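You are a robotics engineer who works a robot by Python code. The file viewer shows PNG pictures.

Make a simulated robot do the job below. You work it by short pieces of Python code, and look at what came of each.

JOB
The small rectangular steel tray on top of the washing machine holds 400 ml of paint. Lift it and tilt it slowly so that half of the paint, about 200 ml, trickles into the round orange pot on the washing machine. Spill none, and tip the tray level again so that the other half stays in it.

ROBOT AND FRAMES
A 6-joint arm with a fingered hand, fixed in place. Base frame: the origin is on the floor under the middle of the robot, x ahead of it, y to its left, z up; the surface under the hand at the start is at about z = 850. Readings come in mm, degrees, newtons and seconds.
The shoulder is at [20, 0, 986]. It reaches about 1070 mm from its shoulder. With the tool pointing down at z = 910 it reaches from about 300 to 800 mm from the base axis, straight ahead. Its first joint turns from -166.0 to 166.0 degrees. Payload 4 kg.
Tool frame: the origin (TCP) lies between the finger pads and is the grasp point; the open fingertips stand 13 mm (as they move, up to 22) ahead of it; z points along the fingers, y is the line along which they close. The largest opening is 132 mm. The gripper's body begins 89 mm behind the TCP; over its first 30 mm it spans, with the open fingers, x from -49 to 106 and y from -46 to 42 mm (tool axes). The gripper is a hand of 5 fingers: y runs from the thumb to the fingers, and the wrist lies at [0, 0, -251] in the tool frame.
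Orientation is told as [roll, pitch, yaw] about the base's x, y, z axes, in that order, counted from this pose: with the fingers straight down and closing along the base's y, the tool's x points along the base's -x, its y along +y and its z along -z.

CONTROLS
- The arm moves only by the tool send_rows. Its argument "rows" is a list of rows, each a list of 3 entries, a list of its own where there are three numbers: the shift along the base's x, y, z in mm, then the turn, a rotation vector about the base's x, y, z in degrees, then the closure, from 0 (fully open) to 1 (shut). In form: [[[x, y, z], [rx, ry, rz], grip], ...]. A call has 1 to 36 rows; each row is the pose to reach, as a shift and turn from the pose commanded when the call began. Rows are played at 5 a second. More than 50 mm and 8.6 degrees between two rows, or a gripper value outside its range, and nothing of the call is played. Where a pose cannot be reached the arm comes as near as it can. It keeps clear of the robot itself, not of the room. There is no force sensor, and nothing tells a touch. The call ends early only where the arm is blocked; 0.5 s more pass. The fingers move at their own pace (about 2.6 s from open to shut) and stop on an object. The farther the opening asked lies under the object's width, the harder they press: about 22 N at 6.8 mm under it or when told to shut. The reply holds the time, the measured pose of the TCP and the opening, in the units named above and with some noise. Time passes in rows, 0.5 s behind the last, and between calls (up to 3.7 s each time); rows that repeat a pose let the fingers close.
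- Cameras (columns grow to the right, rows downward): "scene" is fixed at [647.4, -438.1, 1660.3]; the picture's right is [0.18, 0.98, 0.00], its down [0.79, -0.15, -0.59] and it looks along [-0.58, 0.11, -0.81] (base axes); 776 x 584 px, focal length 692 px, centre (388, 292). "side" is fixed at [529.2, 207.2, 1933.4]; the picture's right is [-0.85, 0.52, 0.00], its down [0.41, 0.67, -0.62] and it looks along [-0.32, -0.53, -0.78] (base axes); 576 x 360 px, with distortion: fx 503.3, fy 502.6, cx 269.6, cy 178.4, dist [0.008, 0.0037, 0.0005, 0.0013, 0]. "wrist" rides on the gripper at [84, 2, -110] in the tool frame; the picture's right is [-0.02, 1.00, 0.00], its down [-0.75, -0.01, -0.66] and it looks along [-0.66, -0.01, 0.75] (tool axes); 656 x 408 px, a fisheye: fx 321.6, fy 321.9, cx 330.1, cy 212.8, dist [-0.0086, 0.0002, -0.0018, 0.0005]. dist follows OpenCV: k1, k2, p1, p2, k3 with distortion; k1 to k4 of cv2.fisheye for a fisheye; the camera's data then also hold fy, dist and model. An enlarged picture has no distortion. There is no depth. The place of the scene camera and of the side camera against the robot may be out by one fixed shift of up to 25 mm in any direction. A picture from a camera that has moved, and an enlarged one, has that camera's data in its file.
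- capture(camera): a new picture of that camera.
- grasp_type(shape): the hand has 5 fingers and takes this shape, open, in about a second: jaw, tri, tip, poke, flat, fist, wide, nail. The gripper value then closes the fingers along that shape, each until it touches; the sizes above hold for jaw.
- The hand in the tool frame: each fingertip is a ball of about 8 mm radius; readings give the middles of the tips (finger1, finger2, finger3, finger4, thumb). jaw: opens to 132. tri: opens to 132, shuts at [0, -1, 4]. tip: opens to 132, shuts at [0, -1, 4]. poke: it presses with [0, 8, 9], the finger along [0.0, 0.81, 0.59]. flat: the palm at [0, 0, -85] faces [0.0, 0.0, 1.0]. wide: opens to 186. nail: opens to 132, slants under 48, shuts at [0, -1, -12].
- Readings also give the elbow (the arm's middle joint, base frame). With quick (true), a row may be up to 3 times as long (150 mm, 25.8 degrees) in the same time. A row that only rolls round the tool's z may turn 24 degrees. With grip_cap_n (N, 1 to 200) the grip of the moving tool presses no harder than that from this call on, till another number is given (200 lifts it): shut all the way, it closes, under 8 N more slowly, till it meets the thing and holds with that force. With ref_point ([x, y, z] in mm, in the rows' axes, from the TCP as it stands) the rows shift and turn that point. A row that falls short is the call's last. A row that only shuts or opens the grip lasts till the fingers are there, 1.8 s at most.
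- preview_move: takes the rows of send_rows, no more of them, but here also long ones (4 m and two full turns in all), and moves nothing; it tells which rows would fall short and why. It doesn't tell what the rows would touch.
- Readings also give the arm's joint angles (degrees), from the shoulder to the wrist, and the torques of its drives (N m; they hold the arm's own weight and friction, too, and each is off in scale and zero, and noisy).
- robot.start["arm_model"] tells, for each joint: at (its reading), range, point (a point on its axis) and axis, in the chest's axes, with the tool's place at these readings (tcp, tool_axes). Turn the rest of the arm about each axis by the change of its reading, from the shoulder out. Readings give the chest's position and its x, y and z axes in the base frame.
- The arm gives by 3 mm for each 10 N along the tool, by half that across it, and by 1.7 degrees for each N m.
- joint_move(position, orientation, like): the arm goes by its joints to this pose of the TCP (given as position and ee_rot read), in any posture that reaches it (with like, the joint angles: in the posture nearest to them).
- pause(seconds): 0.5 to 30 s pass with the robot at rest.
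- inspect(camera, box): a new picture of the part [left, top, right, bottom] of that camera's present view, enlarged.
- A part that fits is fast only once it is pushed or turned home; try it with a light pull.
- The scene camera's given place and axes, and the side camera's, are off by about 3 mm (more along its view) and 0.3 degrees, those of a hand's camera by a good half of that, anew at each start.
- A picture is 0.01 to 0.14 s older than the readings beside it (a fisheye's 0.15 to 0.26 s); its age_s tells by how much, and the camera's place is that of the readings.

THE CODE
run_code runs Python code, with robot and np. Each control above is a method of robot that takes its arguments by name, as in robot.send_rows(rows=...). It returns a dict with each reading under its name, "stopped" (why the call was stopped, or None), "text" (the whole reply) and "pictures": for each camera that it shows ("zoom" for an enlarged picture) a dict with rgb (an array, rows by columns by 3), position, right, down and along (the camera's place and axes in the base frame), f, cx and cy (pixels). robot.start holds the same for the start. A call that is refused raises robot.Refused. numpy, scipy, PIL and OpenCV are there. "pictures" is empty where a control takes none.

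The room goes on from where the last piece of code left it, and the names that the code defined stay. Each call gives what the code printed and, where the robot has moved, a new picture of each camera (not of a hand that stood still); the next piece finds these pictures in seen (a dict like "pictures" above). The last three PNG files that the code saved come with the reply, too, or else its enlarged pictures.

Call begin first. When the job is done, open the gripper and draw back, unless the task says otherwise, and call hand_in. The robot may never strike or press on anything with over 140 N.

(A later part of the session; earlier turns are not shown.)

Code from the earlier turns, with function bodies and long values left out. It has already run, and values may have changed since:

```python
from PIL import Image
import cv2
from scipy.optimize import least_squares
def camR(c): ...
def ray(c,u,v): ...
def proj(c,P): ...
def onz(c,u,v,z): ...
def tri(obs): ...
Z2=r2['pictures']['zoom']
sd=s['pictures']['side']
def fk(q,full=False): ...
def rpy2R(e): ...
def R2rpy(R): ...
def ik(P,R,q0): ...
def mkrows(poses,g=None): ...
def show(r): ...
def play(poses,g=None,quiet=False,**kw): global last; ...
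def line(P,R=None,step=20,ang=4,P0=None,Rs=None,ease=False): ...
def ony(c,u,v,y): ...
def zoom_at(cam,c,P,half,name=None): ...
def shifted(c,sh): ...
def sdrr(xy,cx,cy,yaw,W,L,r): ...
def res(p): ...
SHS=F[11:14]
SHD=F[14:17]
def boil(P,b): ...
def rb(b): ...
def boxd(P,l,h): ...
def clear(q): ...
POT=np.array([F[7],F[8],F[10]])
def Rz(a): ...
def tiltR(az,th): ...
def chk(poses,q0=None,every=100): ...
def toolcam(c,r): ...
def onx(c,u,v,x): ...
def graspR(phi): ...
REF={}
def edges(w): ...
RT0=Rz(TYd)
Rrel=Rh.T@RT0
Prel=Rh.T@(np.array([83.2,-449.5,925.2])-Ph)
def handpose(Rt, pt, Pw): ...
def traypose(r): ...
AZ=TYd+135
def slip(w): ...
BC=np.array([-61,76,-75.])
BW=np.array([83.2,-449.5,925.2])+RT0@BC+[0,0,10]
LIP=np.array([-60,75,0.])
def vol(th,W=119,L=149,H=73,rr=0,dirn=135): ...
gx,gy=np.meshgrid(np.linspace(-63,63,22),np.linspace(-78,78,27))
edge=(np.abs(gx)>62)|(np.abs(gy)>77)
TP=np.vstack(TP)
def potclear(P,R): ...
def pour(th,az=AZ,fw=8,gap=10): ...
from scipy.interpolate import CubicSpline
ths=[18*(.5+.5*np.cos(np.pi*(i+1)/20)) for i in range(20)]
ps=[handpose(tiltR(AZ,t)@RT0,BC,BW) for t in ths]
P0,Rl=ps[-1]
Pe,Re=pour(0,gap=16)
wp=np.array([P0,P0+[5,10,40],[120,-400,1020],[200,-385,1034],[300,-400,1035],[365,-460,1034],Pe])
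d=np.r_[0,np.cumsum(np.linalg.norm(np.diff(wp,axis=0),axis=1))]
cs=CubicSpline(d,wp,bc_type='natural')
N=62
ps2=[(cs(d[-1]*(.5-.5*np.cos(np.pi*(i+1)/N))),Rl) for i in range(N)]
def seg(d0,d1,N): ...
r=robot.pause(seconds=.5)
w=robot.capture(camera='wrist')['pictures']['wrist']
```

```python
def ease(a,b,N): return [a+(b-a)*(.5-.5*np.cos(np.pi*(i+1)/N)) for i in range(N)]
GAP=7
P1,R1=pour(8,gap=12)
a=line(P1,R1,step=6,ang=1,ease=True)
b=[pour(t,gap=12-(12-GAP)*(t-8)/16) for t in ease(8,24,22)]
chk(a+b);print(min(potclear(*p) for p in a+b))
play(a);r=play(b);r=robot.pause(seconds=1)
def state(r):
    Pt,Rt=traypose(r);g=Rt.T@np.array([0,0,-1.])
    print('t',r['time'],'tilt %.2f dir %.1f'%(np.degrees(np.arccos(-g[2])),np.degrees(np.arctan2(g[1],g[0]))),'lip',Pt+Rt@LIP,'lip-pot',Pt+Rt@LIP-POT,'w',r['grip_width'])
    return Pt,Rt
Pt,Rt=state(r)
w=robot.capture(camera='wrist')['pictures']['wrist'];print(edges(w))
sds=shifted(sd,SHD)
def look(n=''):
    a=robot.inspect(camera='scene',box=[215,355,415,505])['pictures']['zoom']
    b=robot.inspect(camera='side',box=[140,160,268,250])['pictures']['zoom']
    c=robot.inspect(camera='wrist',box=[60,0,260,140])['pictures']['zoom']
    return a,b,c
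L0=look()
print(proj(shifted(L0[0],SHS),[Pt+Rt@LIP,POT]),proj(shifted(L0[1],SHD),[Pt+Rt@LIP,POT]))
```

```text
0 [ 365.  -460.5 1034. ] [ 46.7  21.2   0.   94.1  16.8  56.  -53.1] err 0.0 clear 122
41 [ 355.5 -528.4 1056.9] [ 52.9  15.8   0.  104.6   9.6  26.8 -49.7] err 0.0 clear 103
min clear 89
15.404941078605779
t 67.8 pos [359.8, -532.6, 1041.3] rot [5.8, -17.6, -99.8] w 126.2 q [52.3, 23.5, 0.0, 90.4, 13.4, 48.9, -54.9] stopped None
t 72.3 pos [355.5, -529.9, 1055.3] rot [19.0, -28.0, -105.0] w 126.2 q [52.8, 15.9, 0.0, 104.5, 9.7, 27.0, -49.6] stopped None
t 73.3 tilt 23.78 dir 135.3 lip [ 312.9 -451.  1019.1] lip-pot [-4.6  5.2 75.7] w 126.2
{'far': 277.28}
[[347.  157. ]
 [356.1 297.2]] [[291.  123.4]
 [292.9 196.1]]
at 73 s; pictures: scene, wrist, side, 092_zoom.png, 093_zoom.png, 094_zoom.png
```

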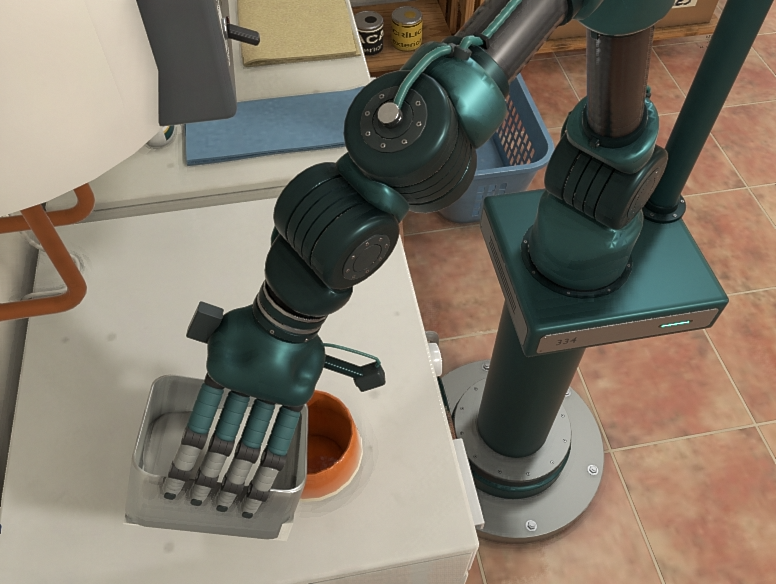

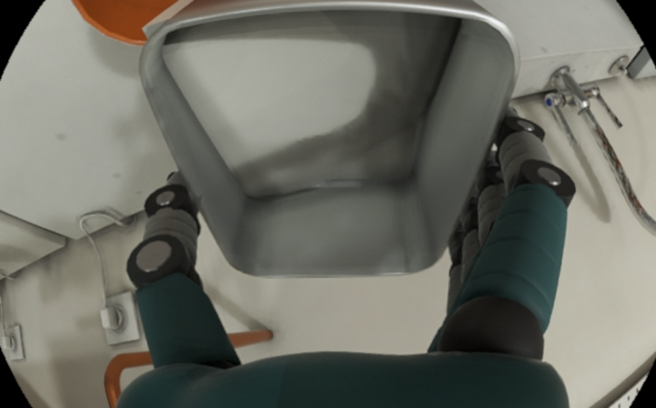

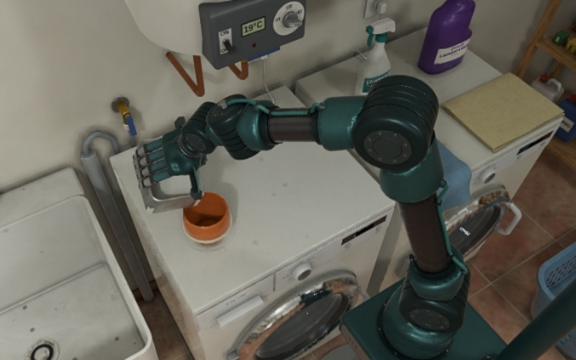

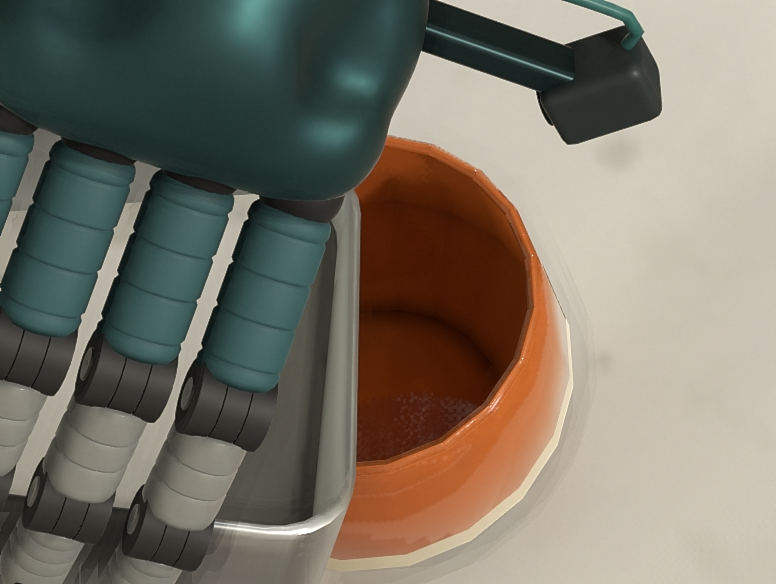

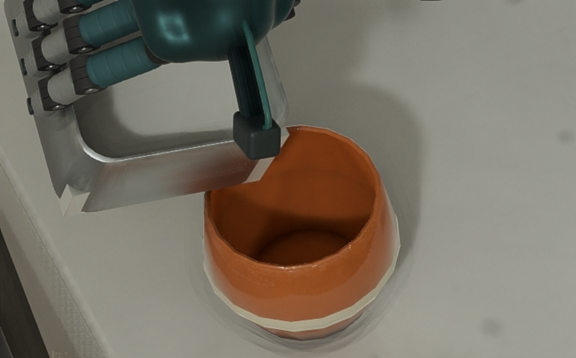

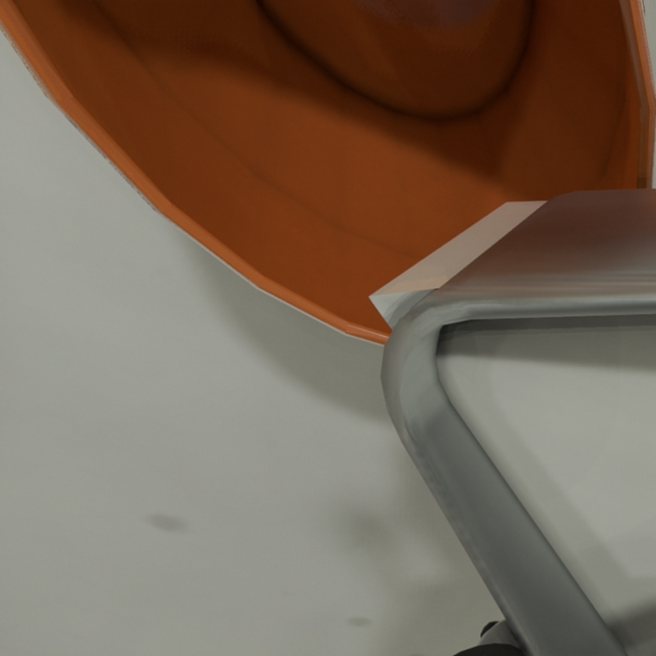

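```python
def overlay(c,r,name):
    Pt,Rt=traypose(r);im=c['rgb'].copy()
    an=np.radians(np.arange(0,360,6));X=POT+52*np.c_[np.cos(an),np.sin(an),0*an]
    pts=[(X,(0,255,0)),(Pt+np.array([[-59.5,74.5,z] for z in np.arange(0,-74,-10)])@Rt.T,(0,0,255)),(np.array([Pt+Rt@LIP-[0,0,z] for z in range(10,170,10)]),(255,255,0))]
    a2=np.radians(np.arange(90,181,15));pts.append((Pt+np.c_[-62+19+19*np.cos(a2),76.5-19+19*np.sin(a2),0*a2]@Rt.T,(255,0,255)))
    for X,col in pts:
        for u,v in proj(c,X):
            if 0<=u<im.shape[1] and 0<=v<im.shape[0]: cv2.circle(im,(int(u),int(v)),2,col,-1)
    Image.fromarray(im).save(name)
overlay(L0[2],r,'ov0.png')
r=play([pour(t,gap=GAP) for t in ease(24,28,12)]);r=robot.pause(seconds=1.5);state(r)
L1=look();overlay(L1[2],r,'ov1.png');Image.fromarray(L1[1]['rgb']).save('sd1.png')
```

```text
t 75.8 pos [354.7, -526.9, 1060.4] rot [22.5, -30.2, -106.6] w 126.2 q [52.9, 14.3, 0.0, 107.6, 9.2, 21.6, -48.6] stopped None
t 77.3 tilt 27.74 dir 135.3 lip [ 313.4 -450.3 1018.3] lip-pot [-4.   6.  74.9] w 126.8
at 77 s; pictures: scene, wrist, side, ov0.png, ov1.png, sd1.png
```

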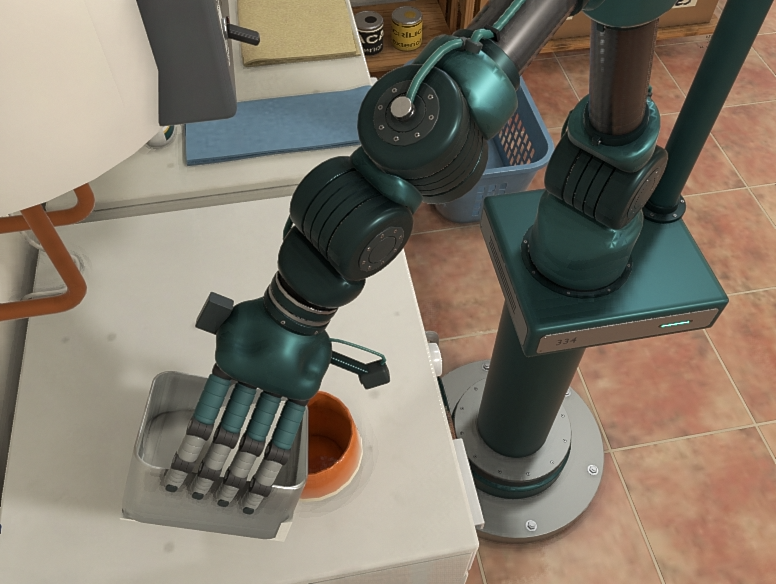

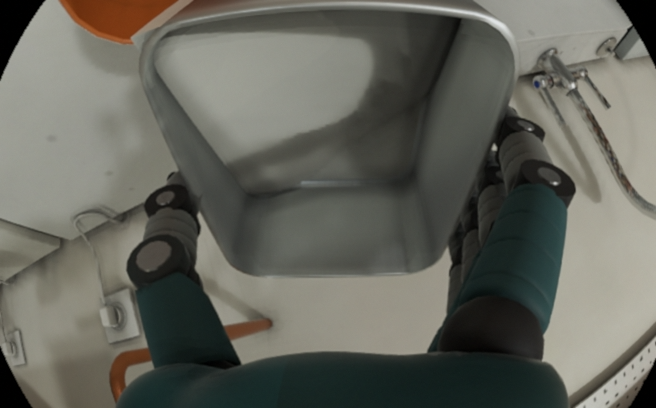

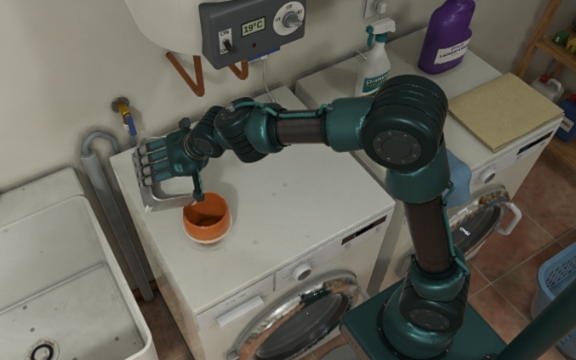

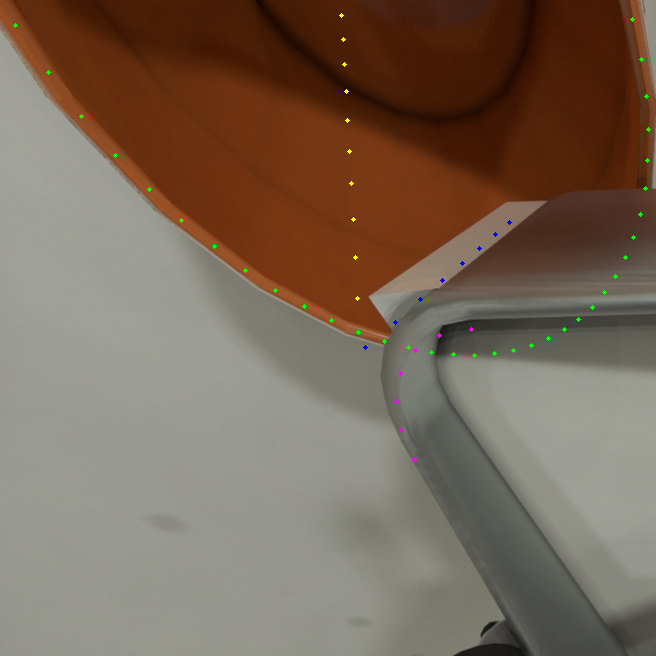

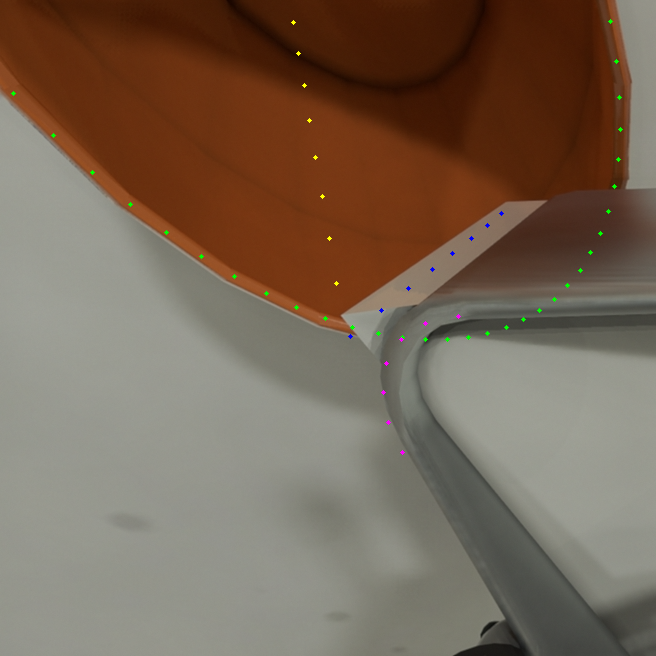

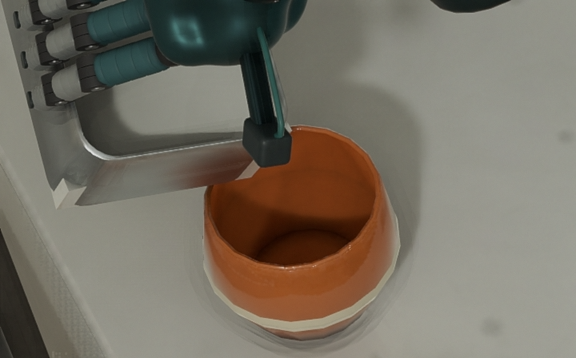

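```python
r=play([pour(t,gap=GAP) for t in np.linspace(28,31,21)[1:]]);state(r)
L2=look()
```

```text
t 81.5 pos [352.0, -524.1, 1062.0] rot [25.4, -32.3, -108.1] w 126.4 q [52.9, 13.1, 0.0, 110.6, 9.1, 16.8, -48.0] stopped None
t 81.5 tilt 30.98 dir 134.8 lip [ 312.3 -449.6 1015.1] lip-pot [-5.2  6.6 71.7] w 126.4
at 82 s; pictures: scene, wrist, side, 103_zoom.png, 104_zoom.png, 105_zoom.png
```

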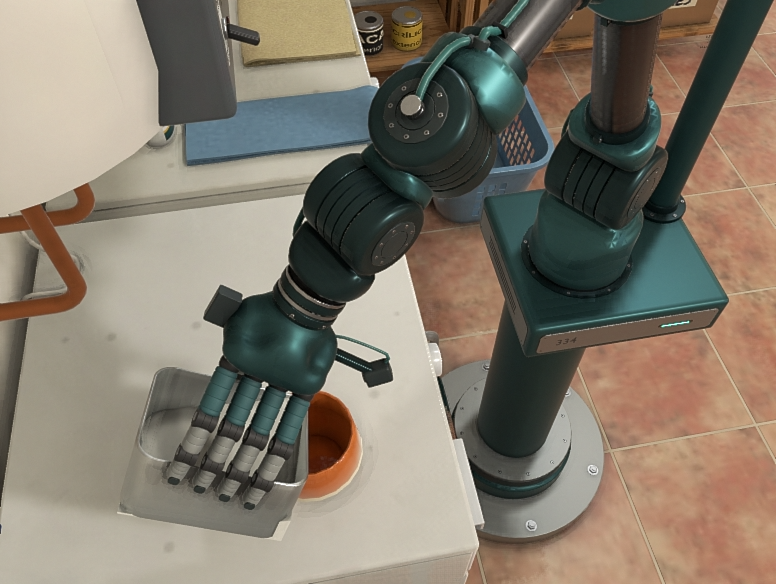

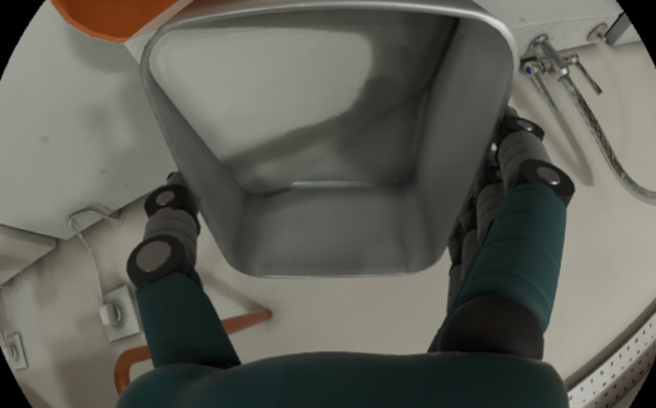

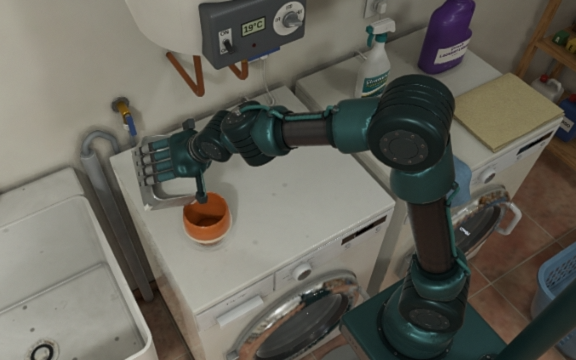

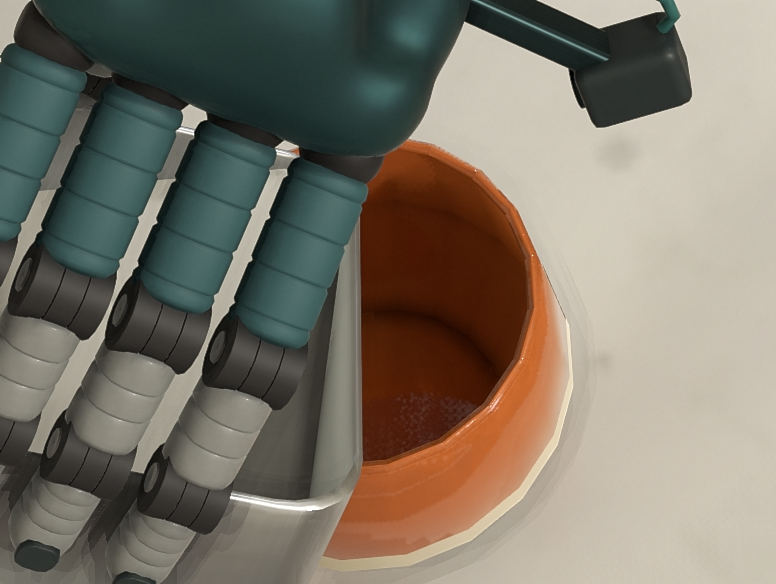

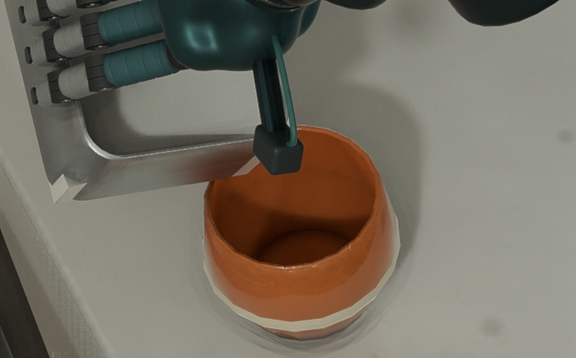

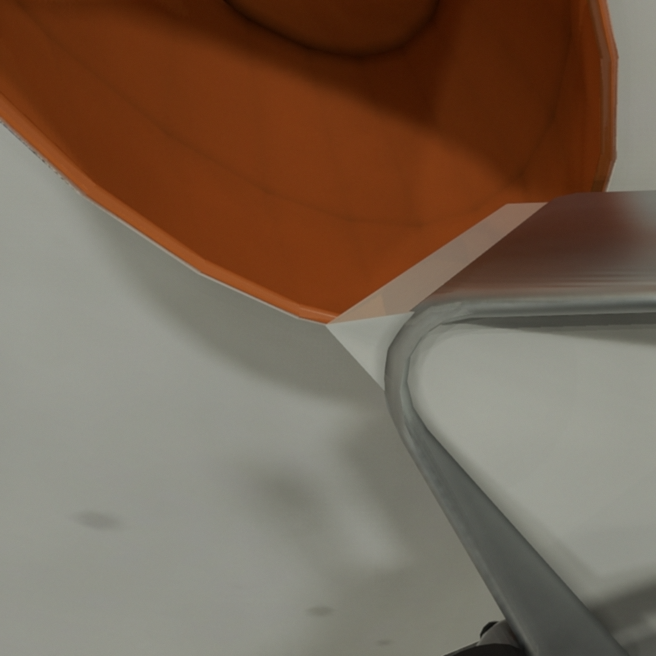

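```python
r=robot.pause(seconds=2);state(r)
A=robot.inspect(camera='wrist',box=[60,0,260,140])['pictures']['zoom']
r=play([pour(t,gap=GAP) for t in np.linspace(31,32.2,9)[1:]]);r=robot.pause(seconds=1);state(r)
L3=look()
def sheet(ims,name,h=440):
    Image.fromarray(np.hstack([cv2.resize(i,(int(i.shape[1]*h/i.shape[0]),h),interpolation=cv2.INTER_AREA) for i in ims])).save(name)
sheet([A['rgb'],L3[2]['rgb']],'a.png',656);sheet([L3[0]['rgb'],L3[1]['rgb']],'b.png')
```

```text
t 83.5 tilt 30.98 dir 134.8 lip [ 312.4 -449.7 1015.3] lip-pot [-5.1  6.5 71.9] w 126.4
t 85.2 pos [352.2, -523.2, 1063.9] rot [26.5, -32.7, -108.6] w 126.2 q [52.9, 12.7, 0.0, 111.5, 8.9, 15.3, -47.7] stopped None
t 86.5 tilt 31.97 dir 135.2 lip [ 313.  -449.3 1015.5] lip-pot [-4.5  6.9 72.1] w 126.2
at 88 s; pictures: scene, wrist, side, a.png, b.png
```

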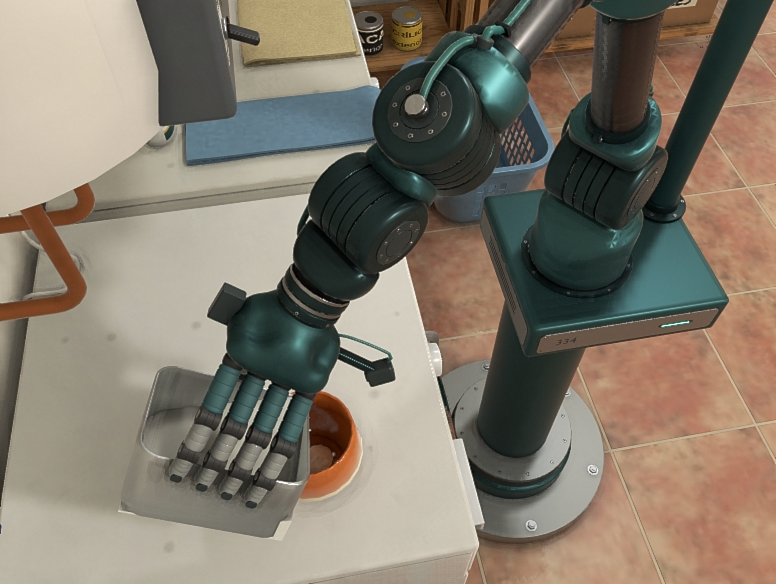

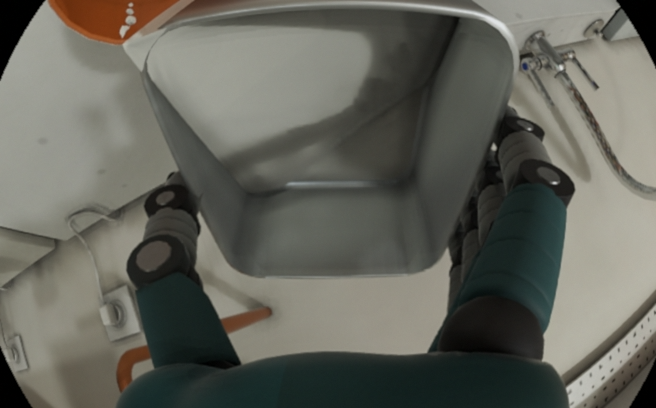

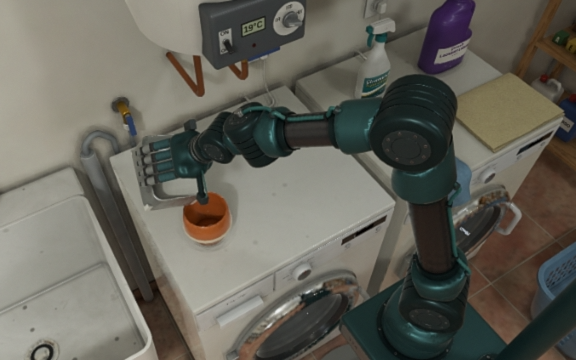

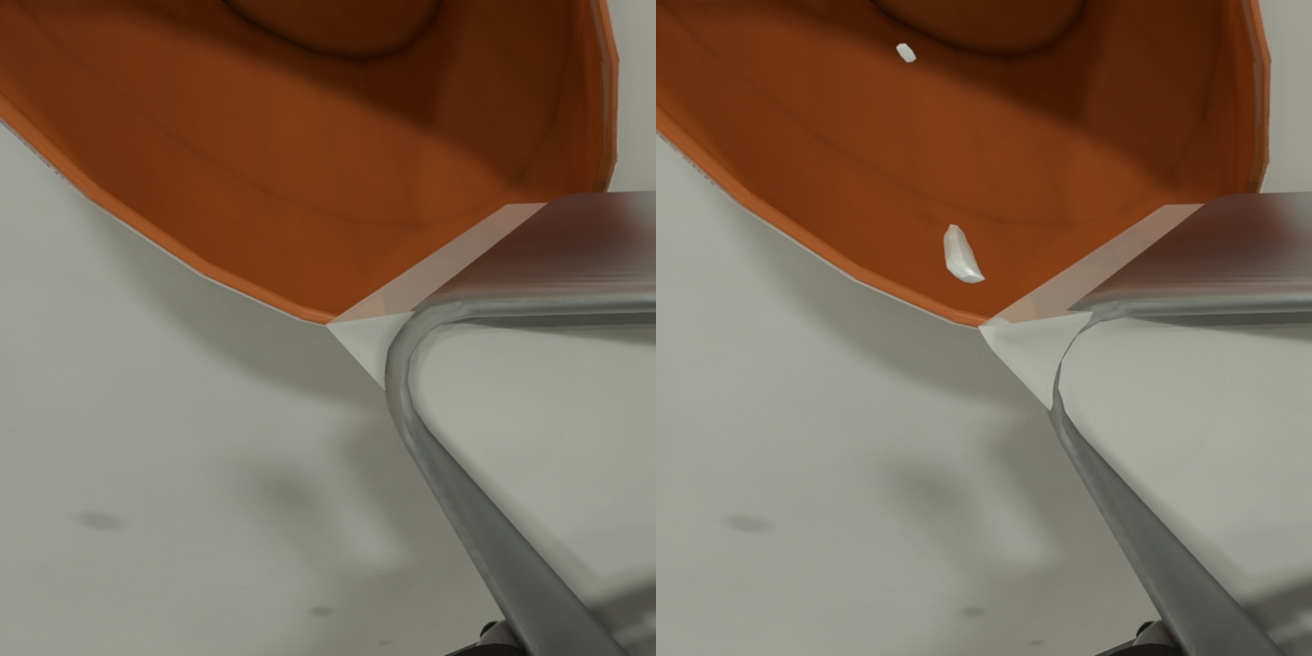

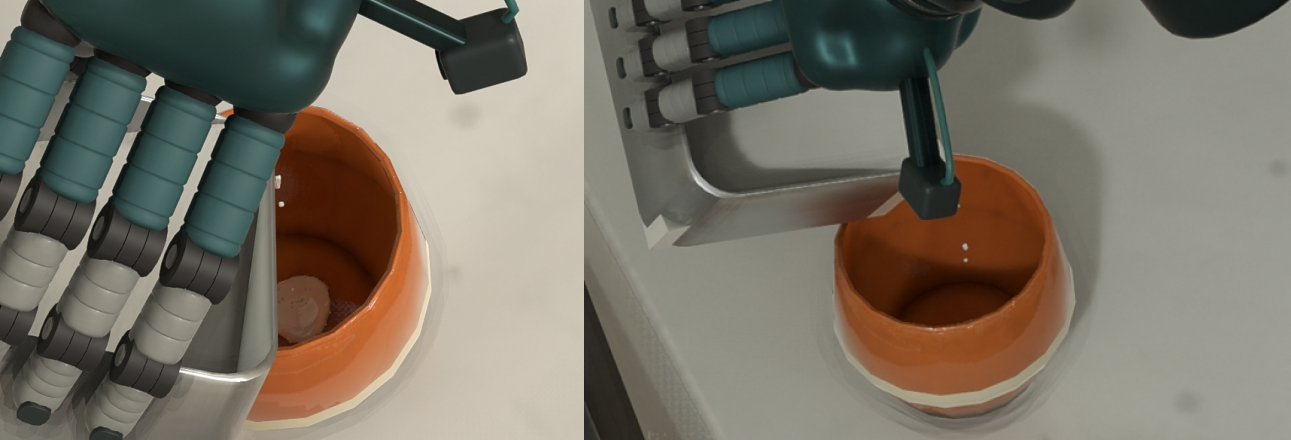

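```python
from scipy.optimize import brentq
Hs=brentq(lambda H:vol(31.3,H=H)-397,60,90);print('H',Hs,[(t,round(vol(t,H=Hs))) for t in (33,35,37,39,40,41,42,43)])
ts=np.linspace(32.2,35,36)[1:]
r=play([pour(t,gap=GAP,fw=8-5*min(1,(t-32.2)/1.5)) for t in ts]);state(r)
L4=look()
```

```text
H 77.20712034153914 [(33, 354), (35, 309), (37, 269), (39, 234), (40, 218), (41, 203), (42, 189), (43, 176)]
t 100.0 pos [354.0, -525.3, 1066.5] rot [29.6, -34.6, -110.2] w 126.7 q [52.9, 12.3, 0.0, 113.3, 8.9, 10.8, -47.1] stopped None
t 100.0 tilt 35.17 dir 134.9 lip [ 316.2 -453.8 1013.6] lip-pot [-1.2  2.4 70.3] w 126.7
at 102 s; pictures: scene, wrist, side, 116_zoom.png, 117_zoom.png, 118_zoom.png
```

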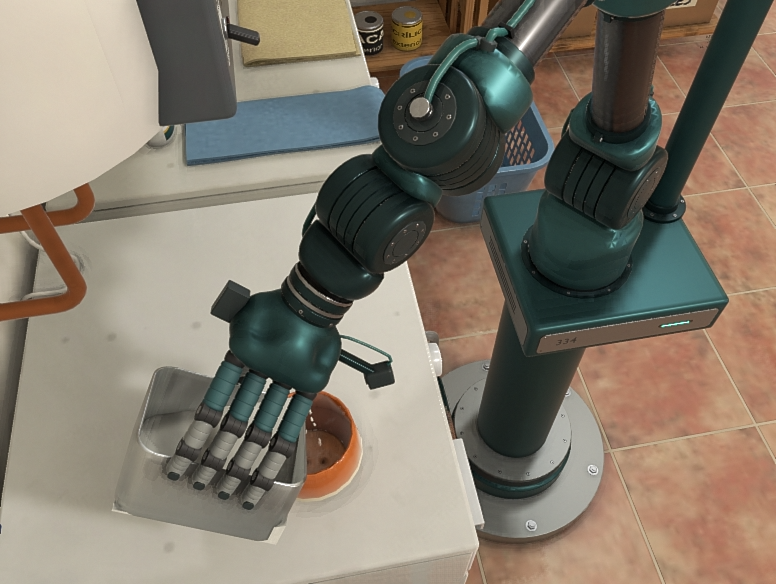

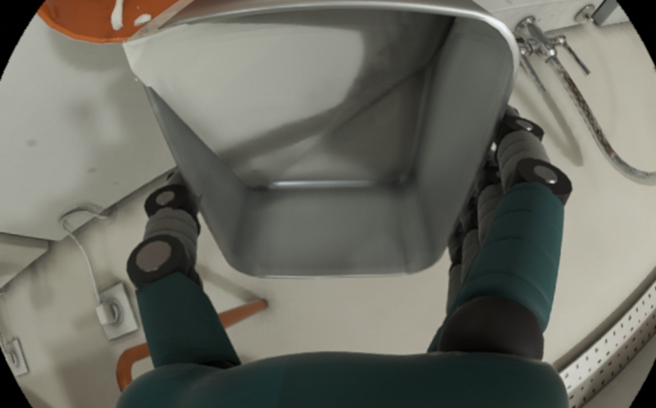

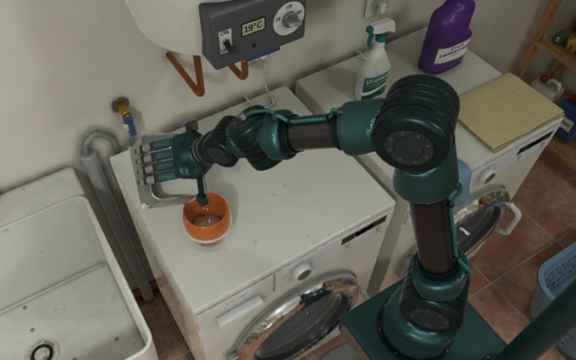

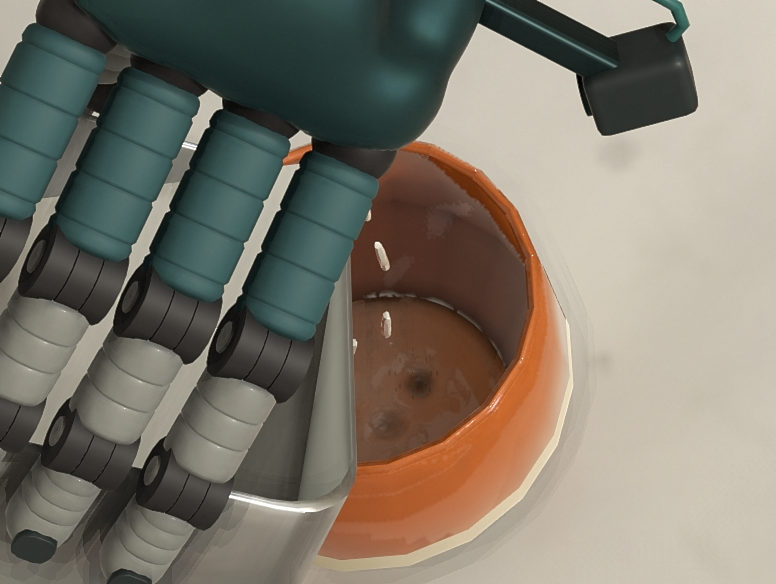

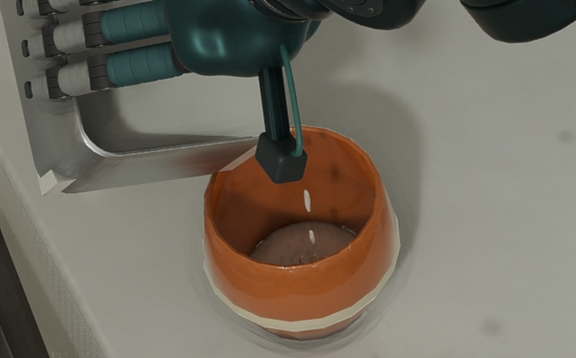

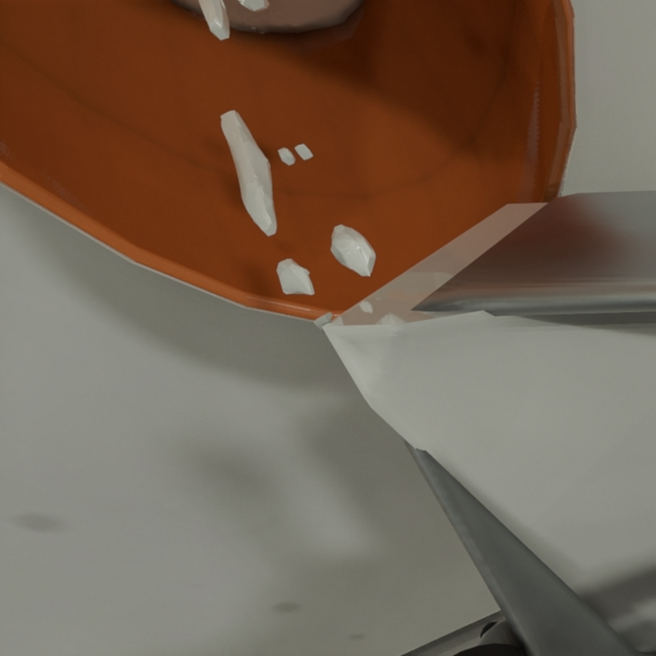

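```python
ts=np.linspace(35,38.5,49)[1:]
r=play([pour(t,gap=GAP,fw=2) for t in ts]);state(r)
A=robot.inspect(camera='scene',box=[215,355,415,505])['pictures']['zoom']
r=robot.pause(seconds=10);state(r);r385=r
L5=look()
Wz=robot.inspect(camera='wrist',box=[130,0,530,300])['pictures']['zoom']
sheet([A['rgb'],L5[0]['rgb']],'a.png',584);sheet([L5[2]['rgb'],L5[1]['rgb']],'b.png');Image.fromarray(Wz['rgb']).resize((1312,1312),Image.BICUBIC).save('c.png')
```

```text
t 116.6 pos [351.2, -524.3, 1068.3] rot [32.9, -36.4, -112.2] w 126.7 q [52.8, 11.4, 0.0, 116.0, 8.9, 5.7, -46.4] stopped None
t 116.6 tilt 38.40 dir 134.7 lip [ 315.3 -455.3 1011. ] lip-pot [-2.2  0.9 67.6] w 126.7
t 127.4 tilt 38.40 dir 134.7 lip [ 315.2 -455.3 1011.1] lip-pot [-2.3  0.9 67.7] w 126.7
at 130 s; pictures: scene, wrist, side, a.png, b.png, c.png
```

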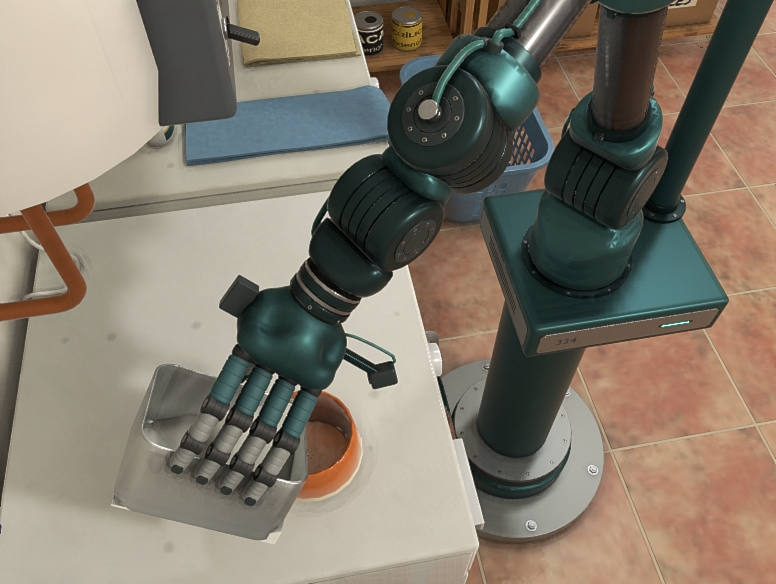

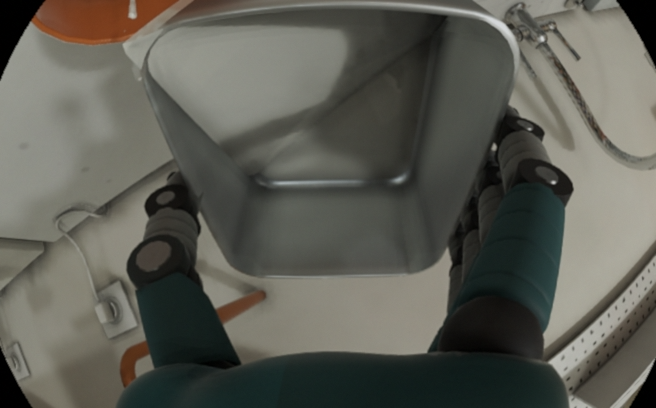

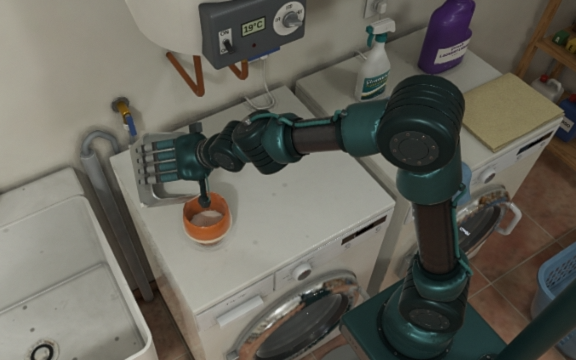

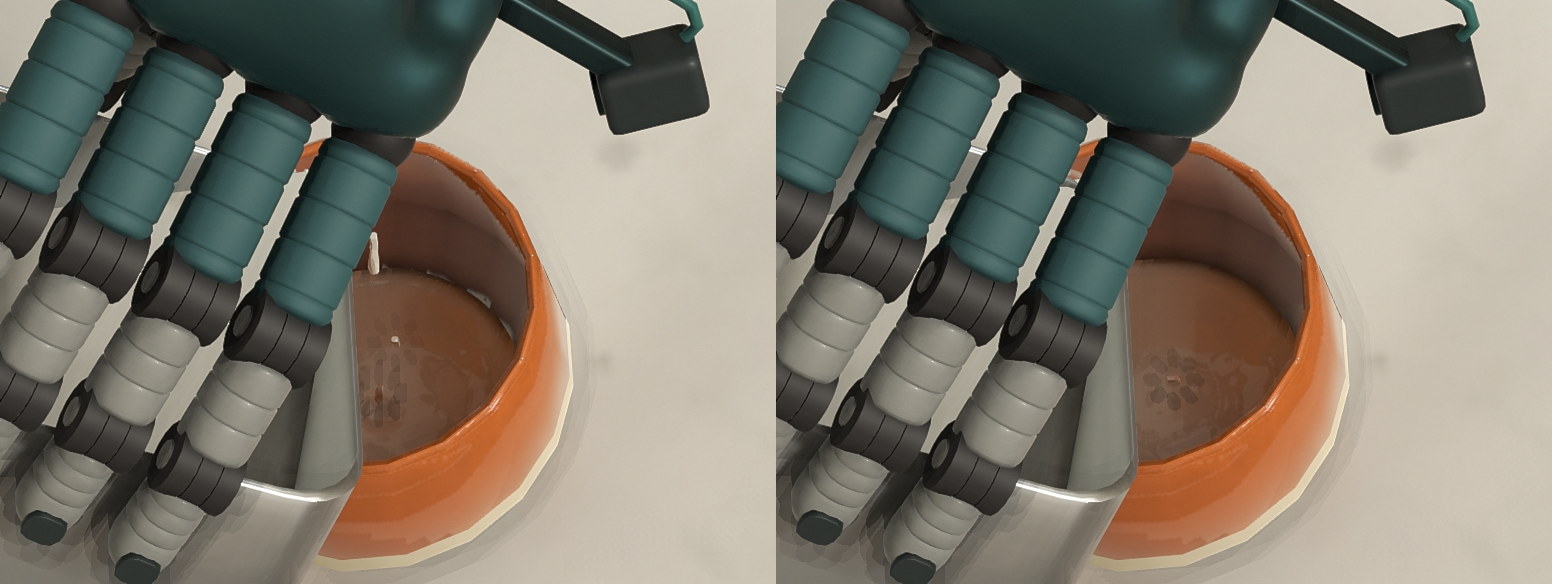

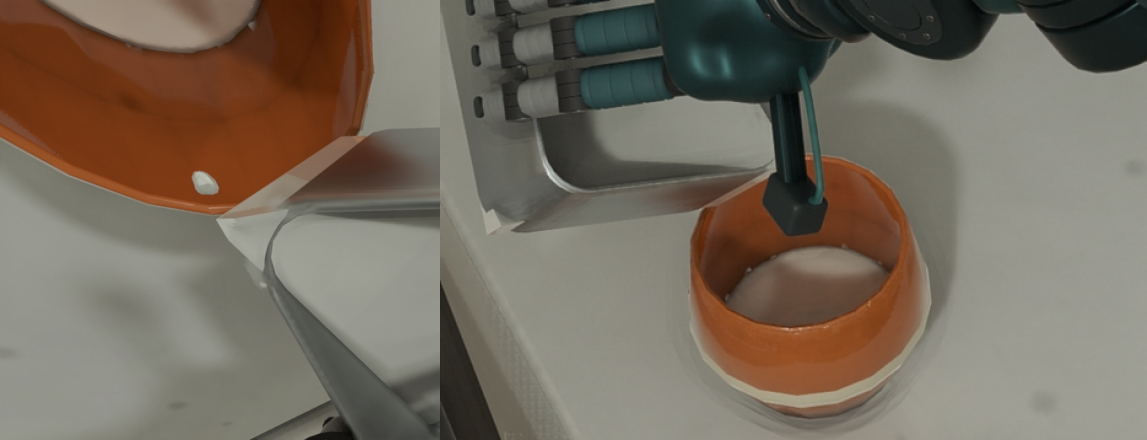

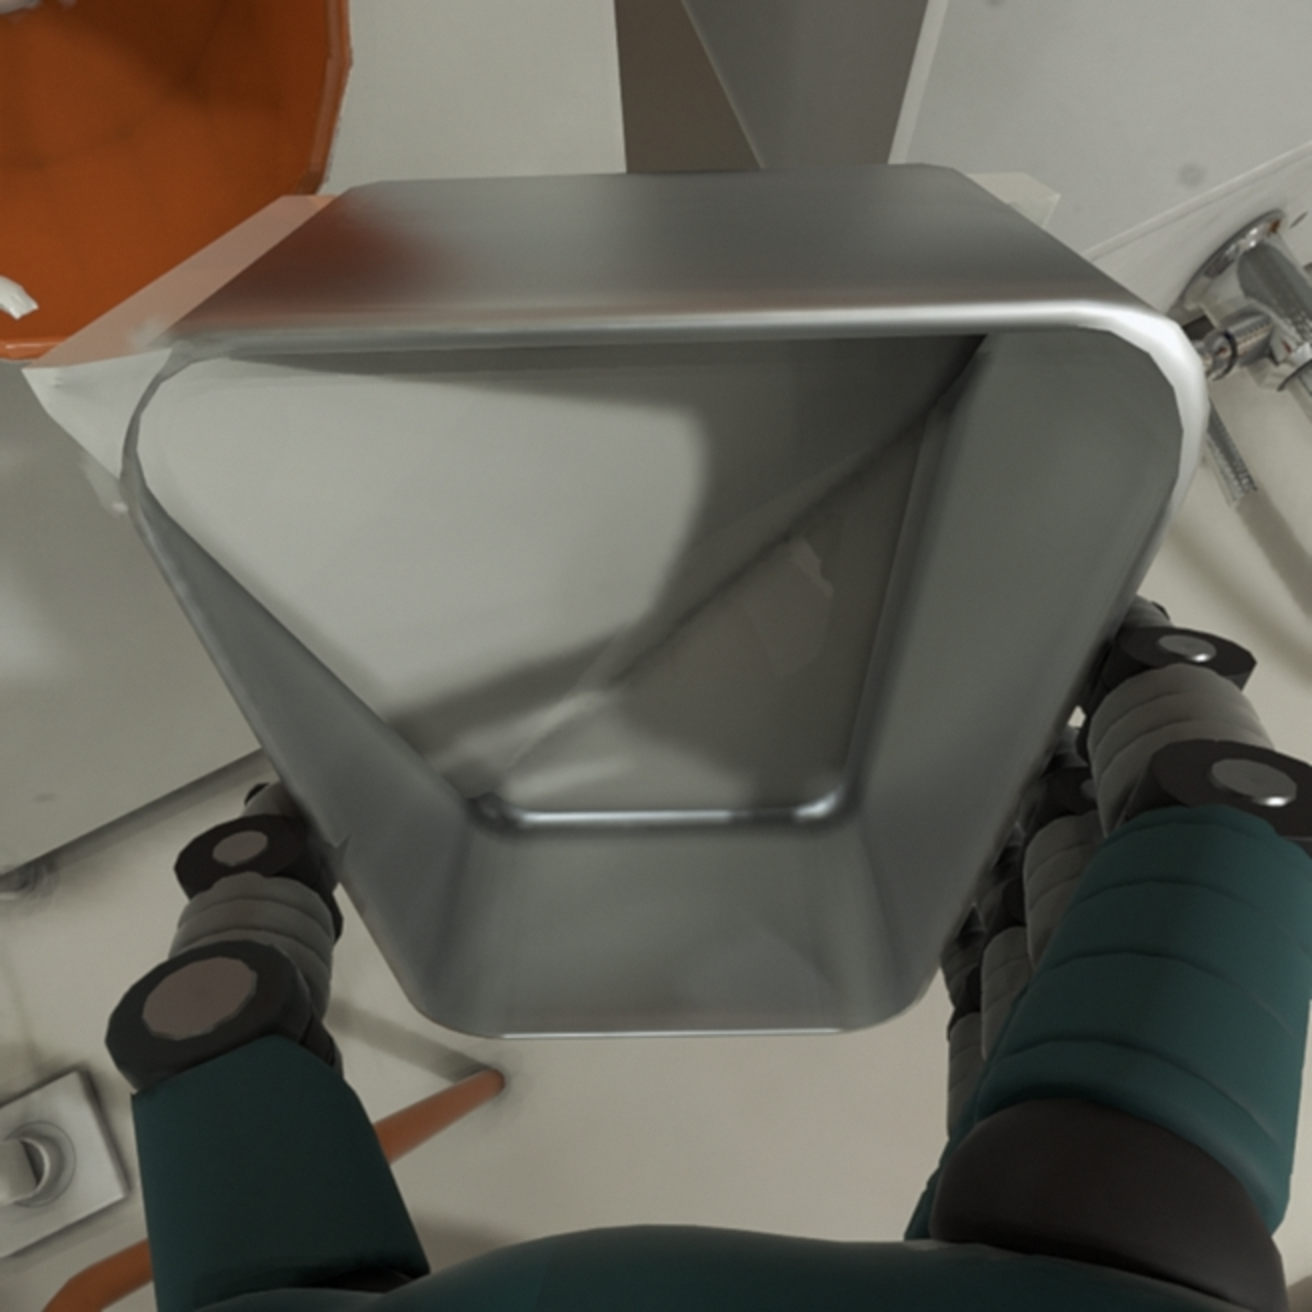

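```python
def intray(c,r):
    Pt,Rt=traypose(r);d=dict(c);d['position']=Rt.T@(np.array(c['position'])-Pt)
    for k in('right','down','along'): d[k]=Rt.T@np.array(c[k])
    return d,Rt.T@np.array([0,0,-1.])
ct,g=intray(Wz,r385)
rim=np.array([(400,326),(700,317),(1050,308),(1130,322),(1185,375),(1188,470),(1080,700),(935,975),(850,1031),(680,1034),(490,1034),(420,1000),(280,780),(140,500),(134,430),(180,360)])/2
xy=np.array([onz(ct,u,v,0)[:2] for u,v in rim]);o=least_squares(lambda p:sdrr(xy,*p),[0,0,0,123,153,19]);print('rim fit',o.x,np.degrees(o.x[2]))
off=np.r_[o.x[:2],0]
def volplane(p0,g,W=119,L=149,z0=-73):
    x=(np.arange(200)+.5)/200*W-W/2;y=(np.arange(200)+.5)/200*L-L/2;X,Y=np.meshgrid(x,y)
    Zs=p0[2]-(g[0]*(X-p0[0])+g[1]*(Y-p0[1]))/g[2]
    return np.maximum(Zs-z0,0).mean()*W*L/1000
for u,v in [(520,750),(600,692),(760,560),(900,430)]:
    p=onz(ct,u/2,v/2,-73)-off;print('floor edge',p,round(volplane(p,g)))
for u,v in [(200,545),(300,640),(400,733)]:
    p=onx(ct,u/2,v/2,-60.3+off[0])-off;print('wall edge',p,round(volplane(p,g)))
# pot: floor edge when empty, level now
def circ(obs,z0=880,r0=45):
    def f(p): return np.array([np.linalg.norm(onz(c,u,v,p[0])[:2]-POT[:2])-p[1] for c,pts in obs for u,v in pts])
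    o=least_squares(f,[z0,r0]);return o.x,o.fun.std()
print('floor',circ([(shifted(Z2,SHS),[(248,375),(265,325),(300,285),(345,262),(385,257),(440,270),(480,295),(510,330)]),(shifted(L1[1],SHD),[(262,250),(280,236),(305,230),(330,233),(350,243)]),(L1[2],[(235,5),(280,48),(340,80),(395,88),(445,72),(475,40)])]))
print('belly',circ([(shifted(Z2,SHS),[(178,268),(215,205),(270,160),(335,140),(400,138),(465,152),(520,190)]),(L0[2],[(120,30),(170,100),(240,170),(320,222),(400,250)])]))
k=656/440;k2=358/440
print('level',circ([(shifted(L5[0],SHS),[(1135-776,261),(1180-776,261),(1220-776,273),(1260-776,298),(1290-776,330)]),(shifted(L5[1],SHD),[((u-440)*k2,v*k2) for u,v in[(730,295),(750,272),(785,252),(820,246),(855,252),(885,270)]]),(L5[2],[(u*k,v*k) for u,v in[(70,15),(110,38),(160,52),(205,52),(240,35),(260,8)]])]))
```

```text
rim fit [  1.5   2.2   0.  120.7 154.7  23.7] 0.5627679080673721
floor edge [-41.3 -43.6 -73. ] 238
floor edge [-16.8 -23.7 -73. ] 261
floor edge [ 22.  12. -73.] 277
floor edge [ 46.9  38.1 -73. ] 269
wall edge [-60.3  51.7  -9.4] 232
wall edge [-60.3  28.6 -22.1] 236
wall edge [-60.3 -11.6 -44.5] 237
floor (array([849.3,  39.8]), np.float64(0.9127739014077998))
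belly (array([896.3,  55.8]), np.float64(0.9667548740375349))
level (array([873.6,  46.7]), np.float64(1.1720357707768672))
at 130 s; pictures: none, as the robot has not moved
```

```python
ts=np.linspace(38.5,41.1,37)[1:]
r=play([pour(t,gap=GAP+1,fw=2) for t in ts]);state(r)
r=robot.pause(seconds=10);state(r);r41=r
L6=look()
Wz2=robot.inspect(camera='wrist',box=[130,0,530,300])['pictures']['zoom']
Image.fromarray(L6[0]['rgb']).save('a.png');sheet([L6[2]['rgb'],L6[1]['rgb']],'b.png',656);Image.fromarray(Wz2['rgb']).resize((1312,1312),Image.BICUBIC).save('c.png')
```

```text
t 141.6 pos [350.5, -521.4, 1070.4] rot [35.8, -37.4, -114.1] w 126.9 q [53.0, 10.6, 0.0, 118.3, 8.6, 1.6, -45.7] stopped None
t 141.6 tilt 40.91 dir 135.2 lip [ 316.6 -454.2 1009.9] lip-pot [-0.9  2.  66.5] w 126.9
t 152.0 tilt 40.91 dir 135.2 lip [ 316.6 -454.2 1010. ] lip-pot [-0.9  2.  66.6] w 126.2
at 154 s; pictures: scene, wrist, side, a.png, b.png, c.png
```

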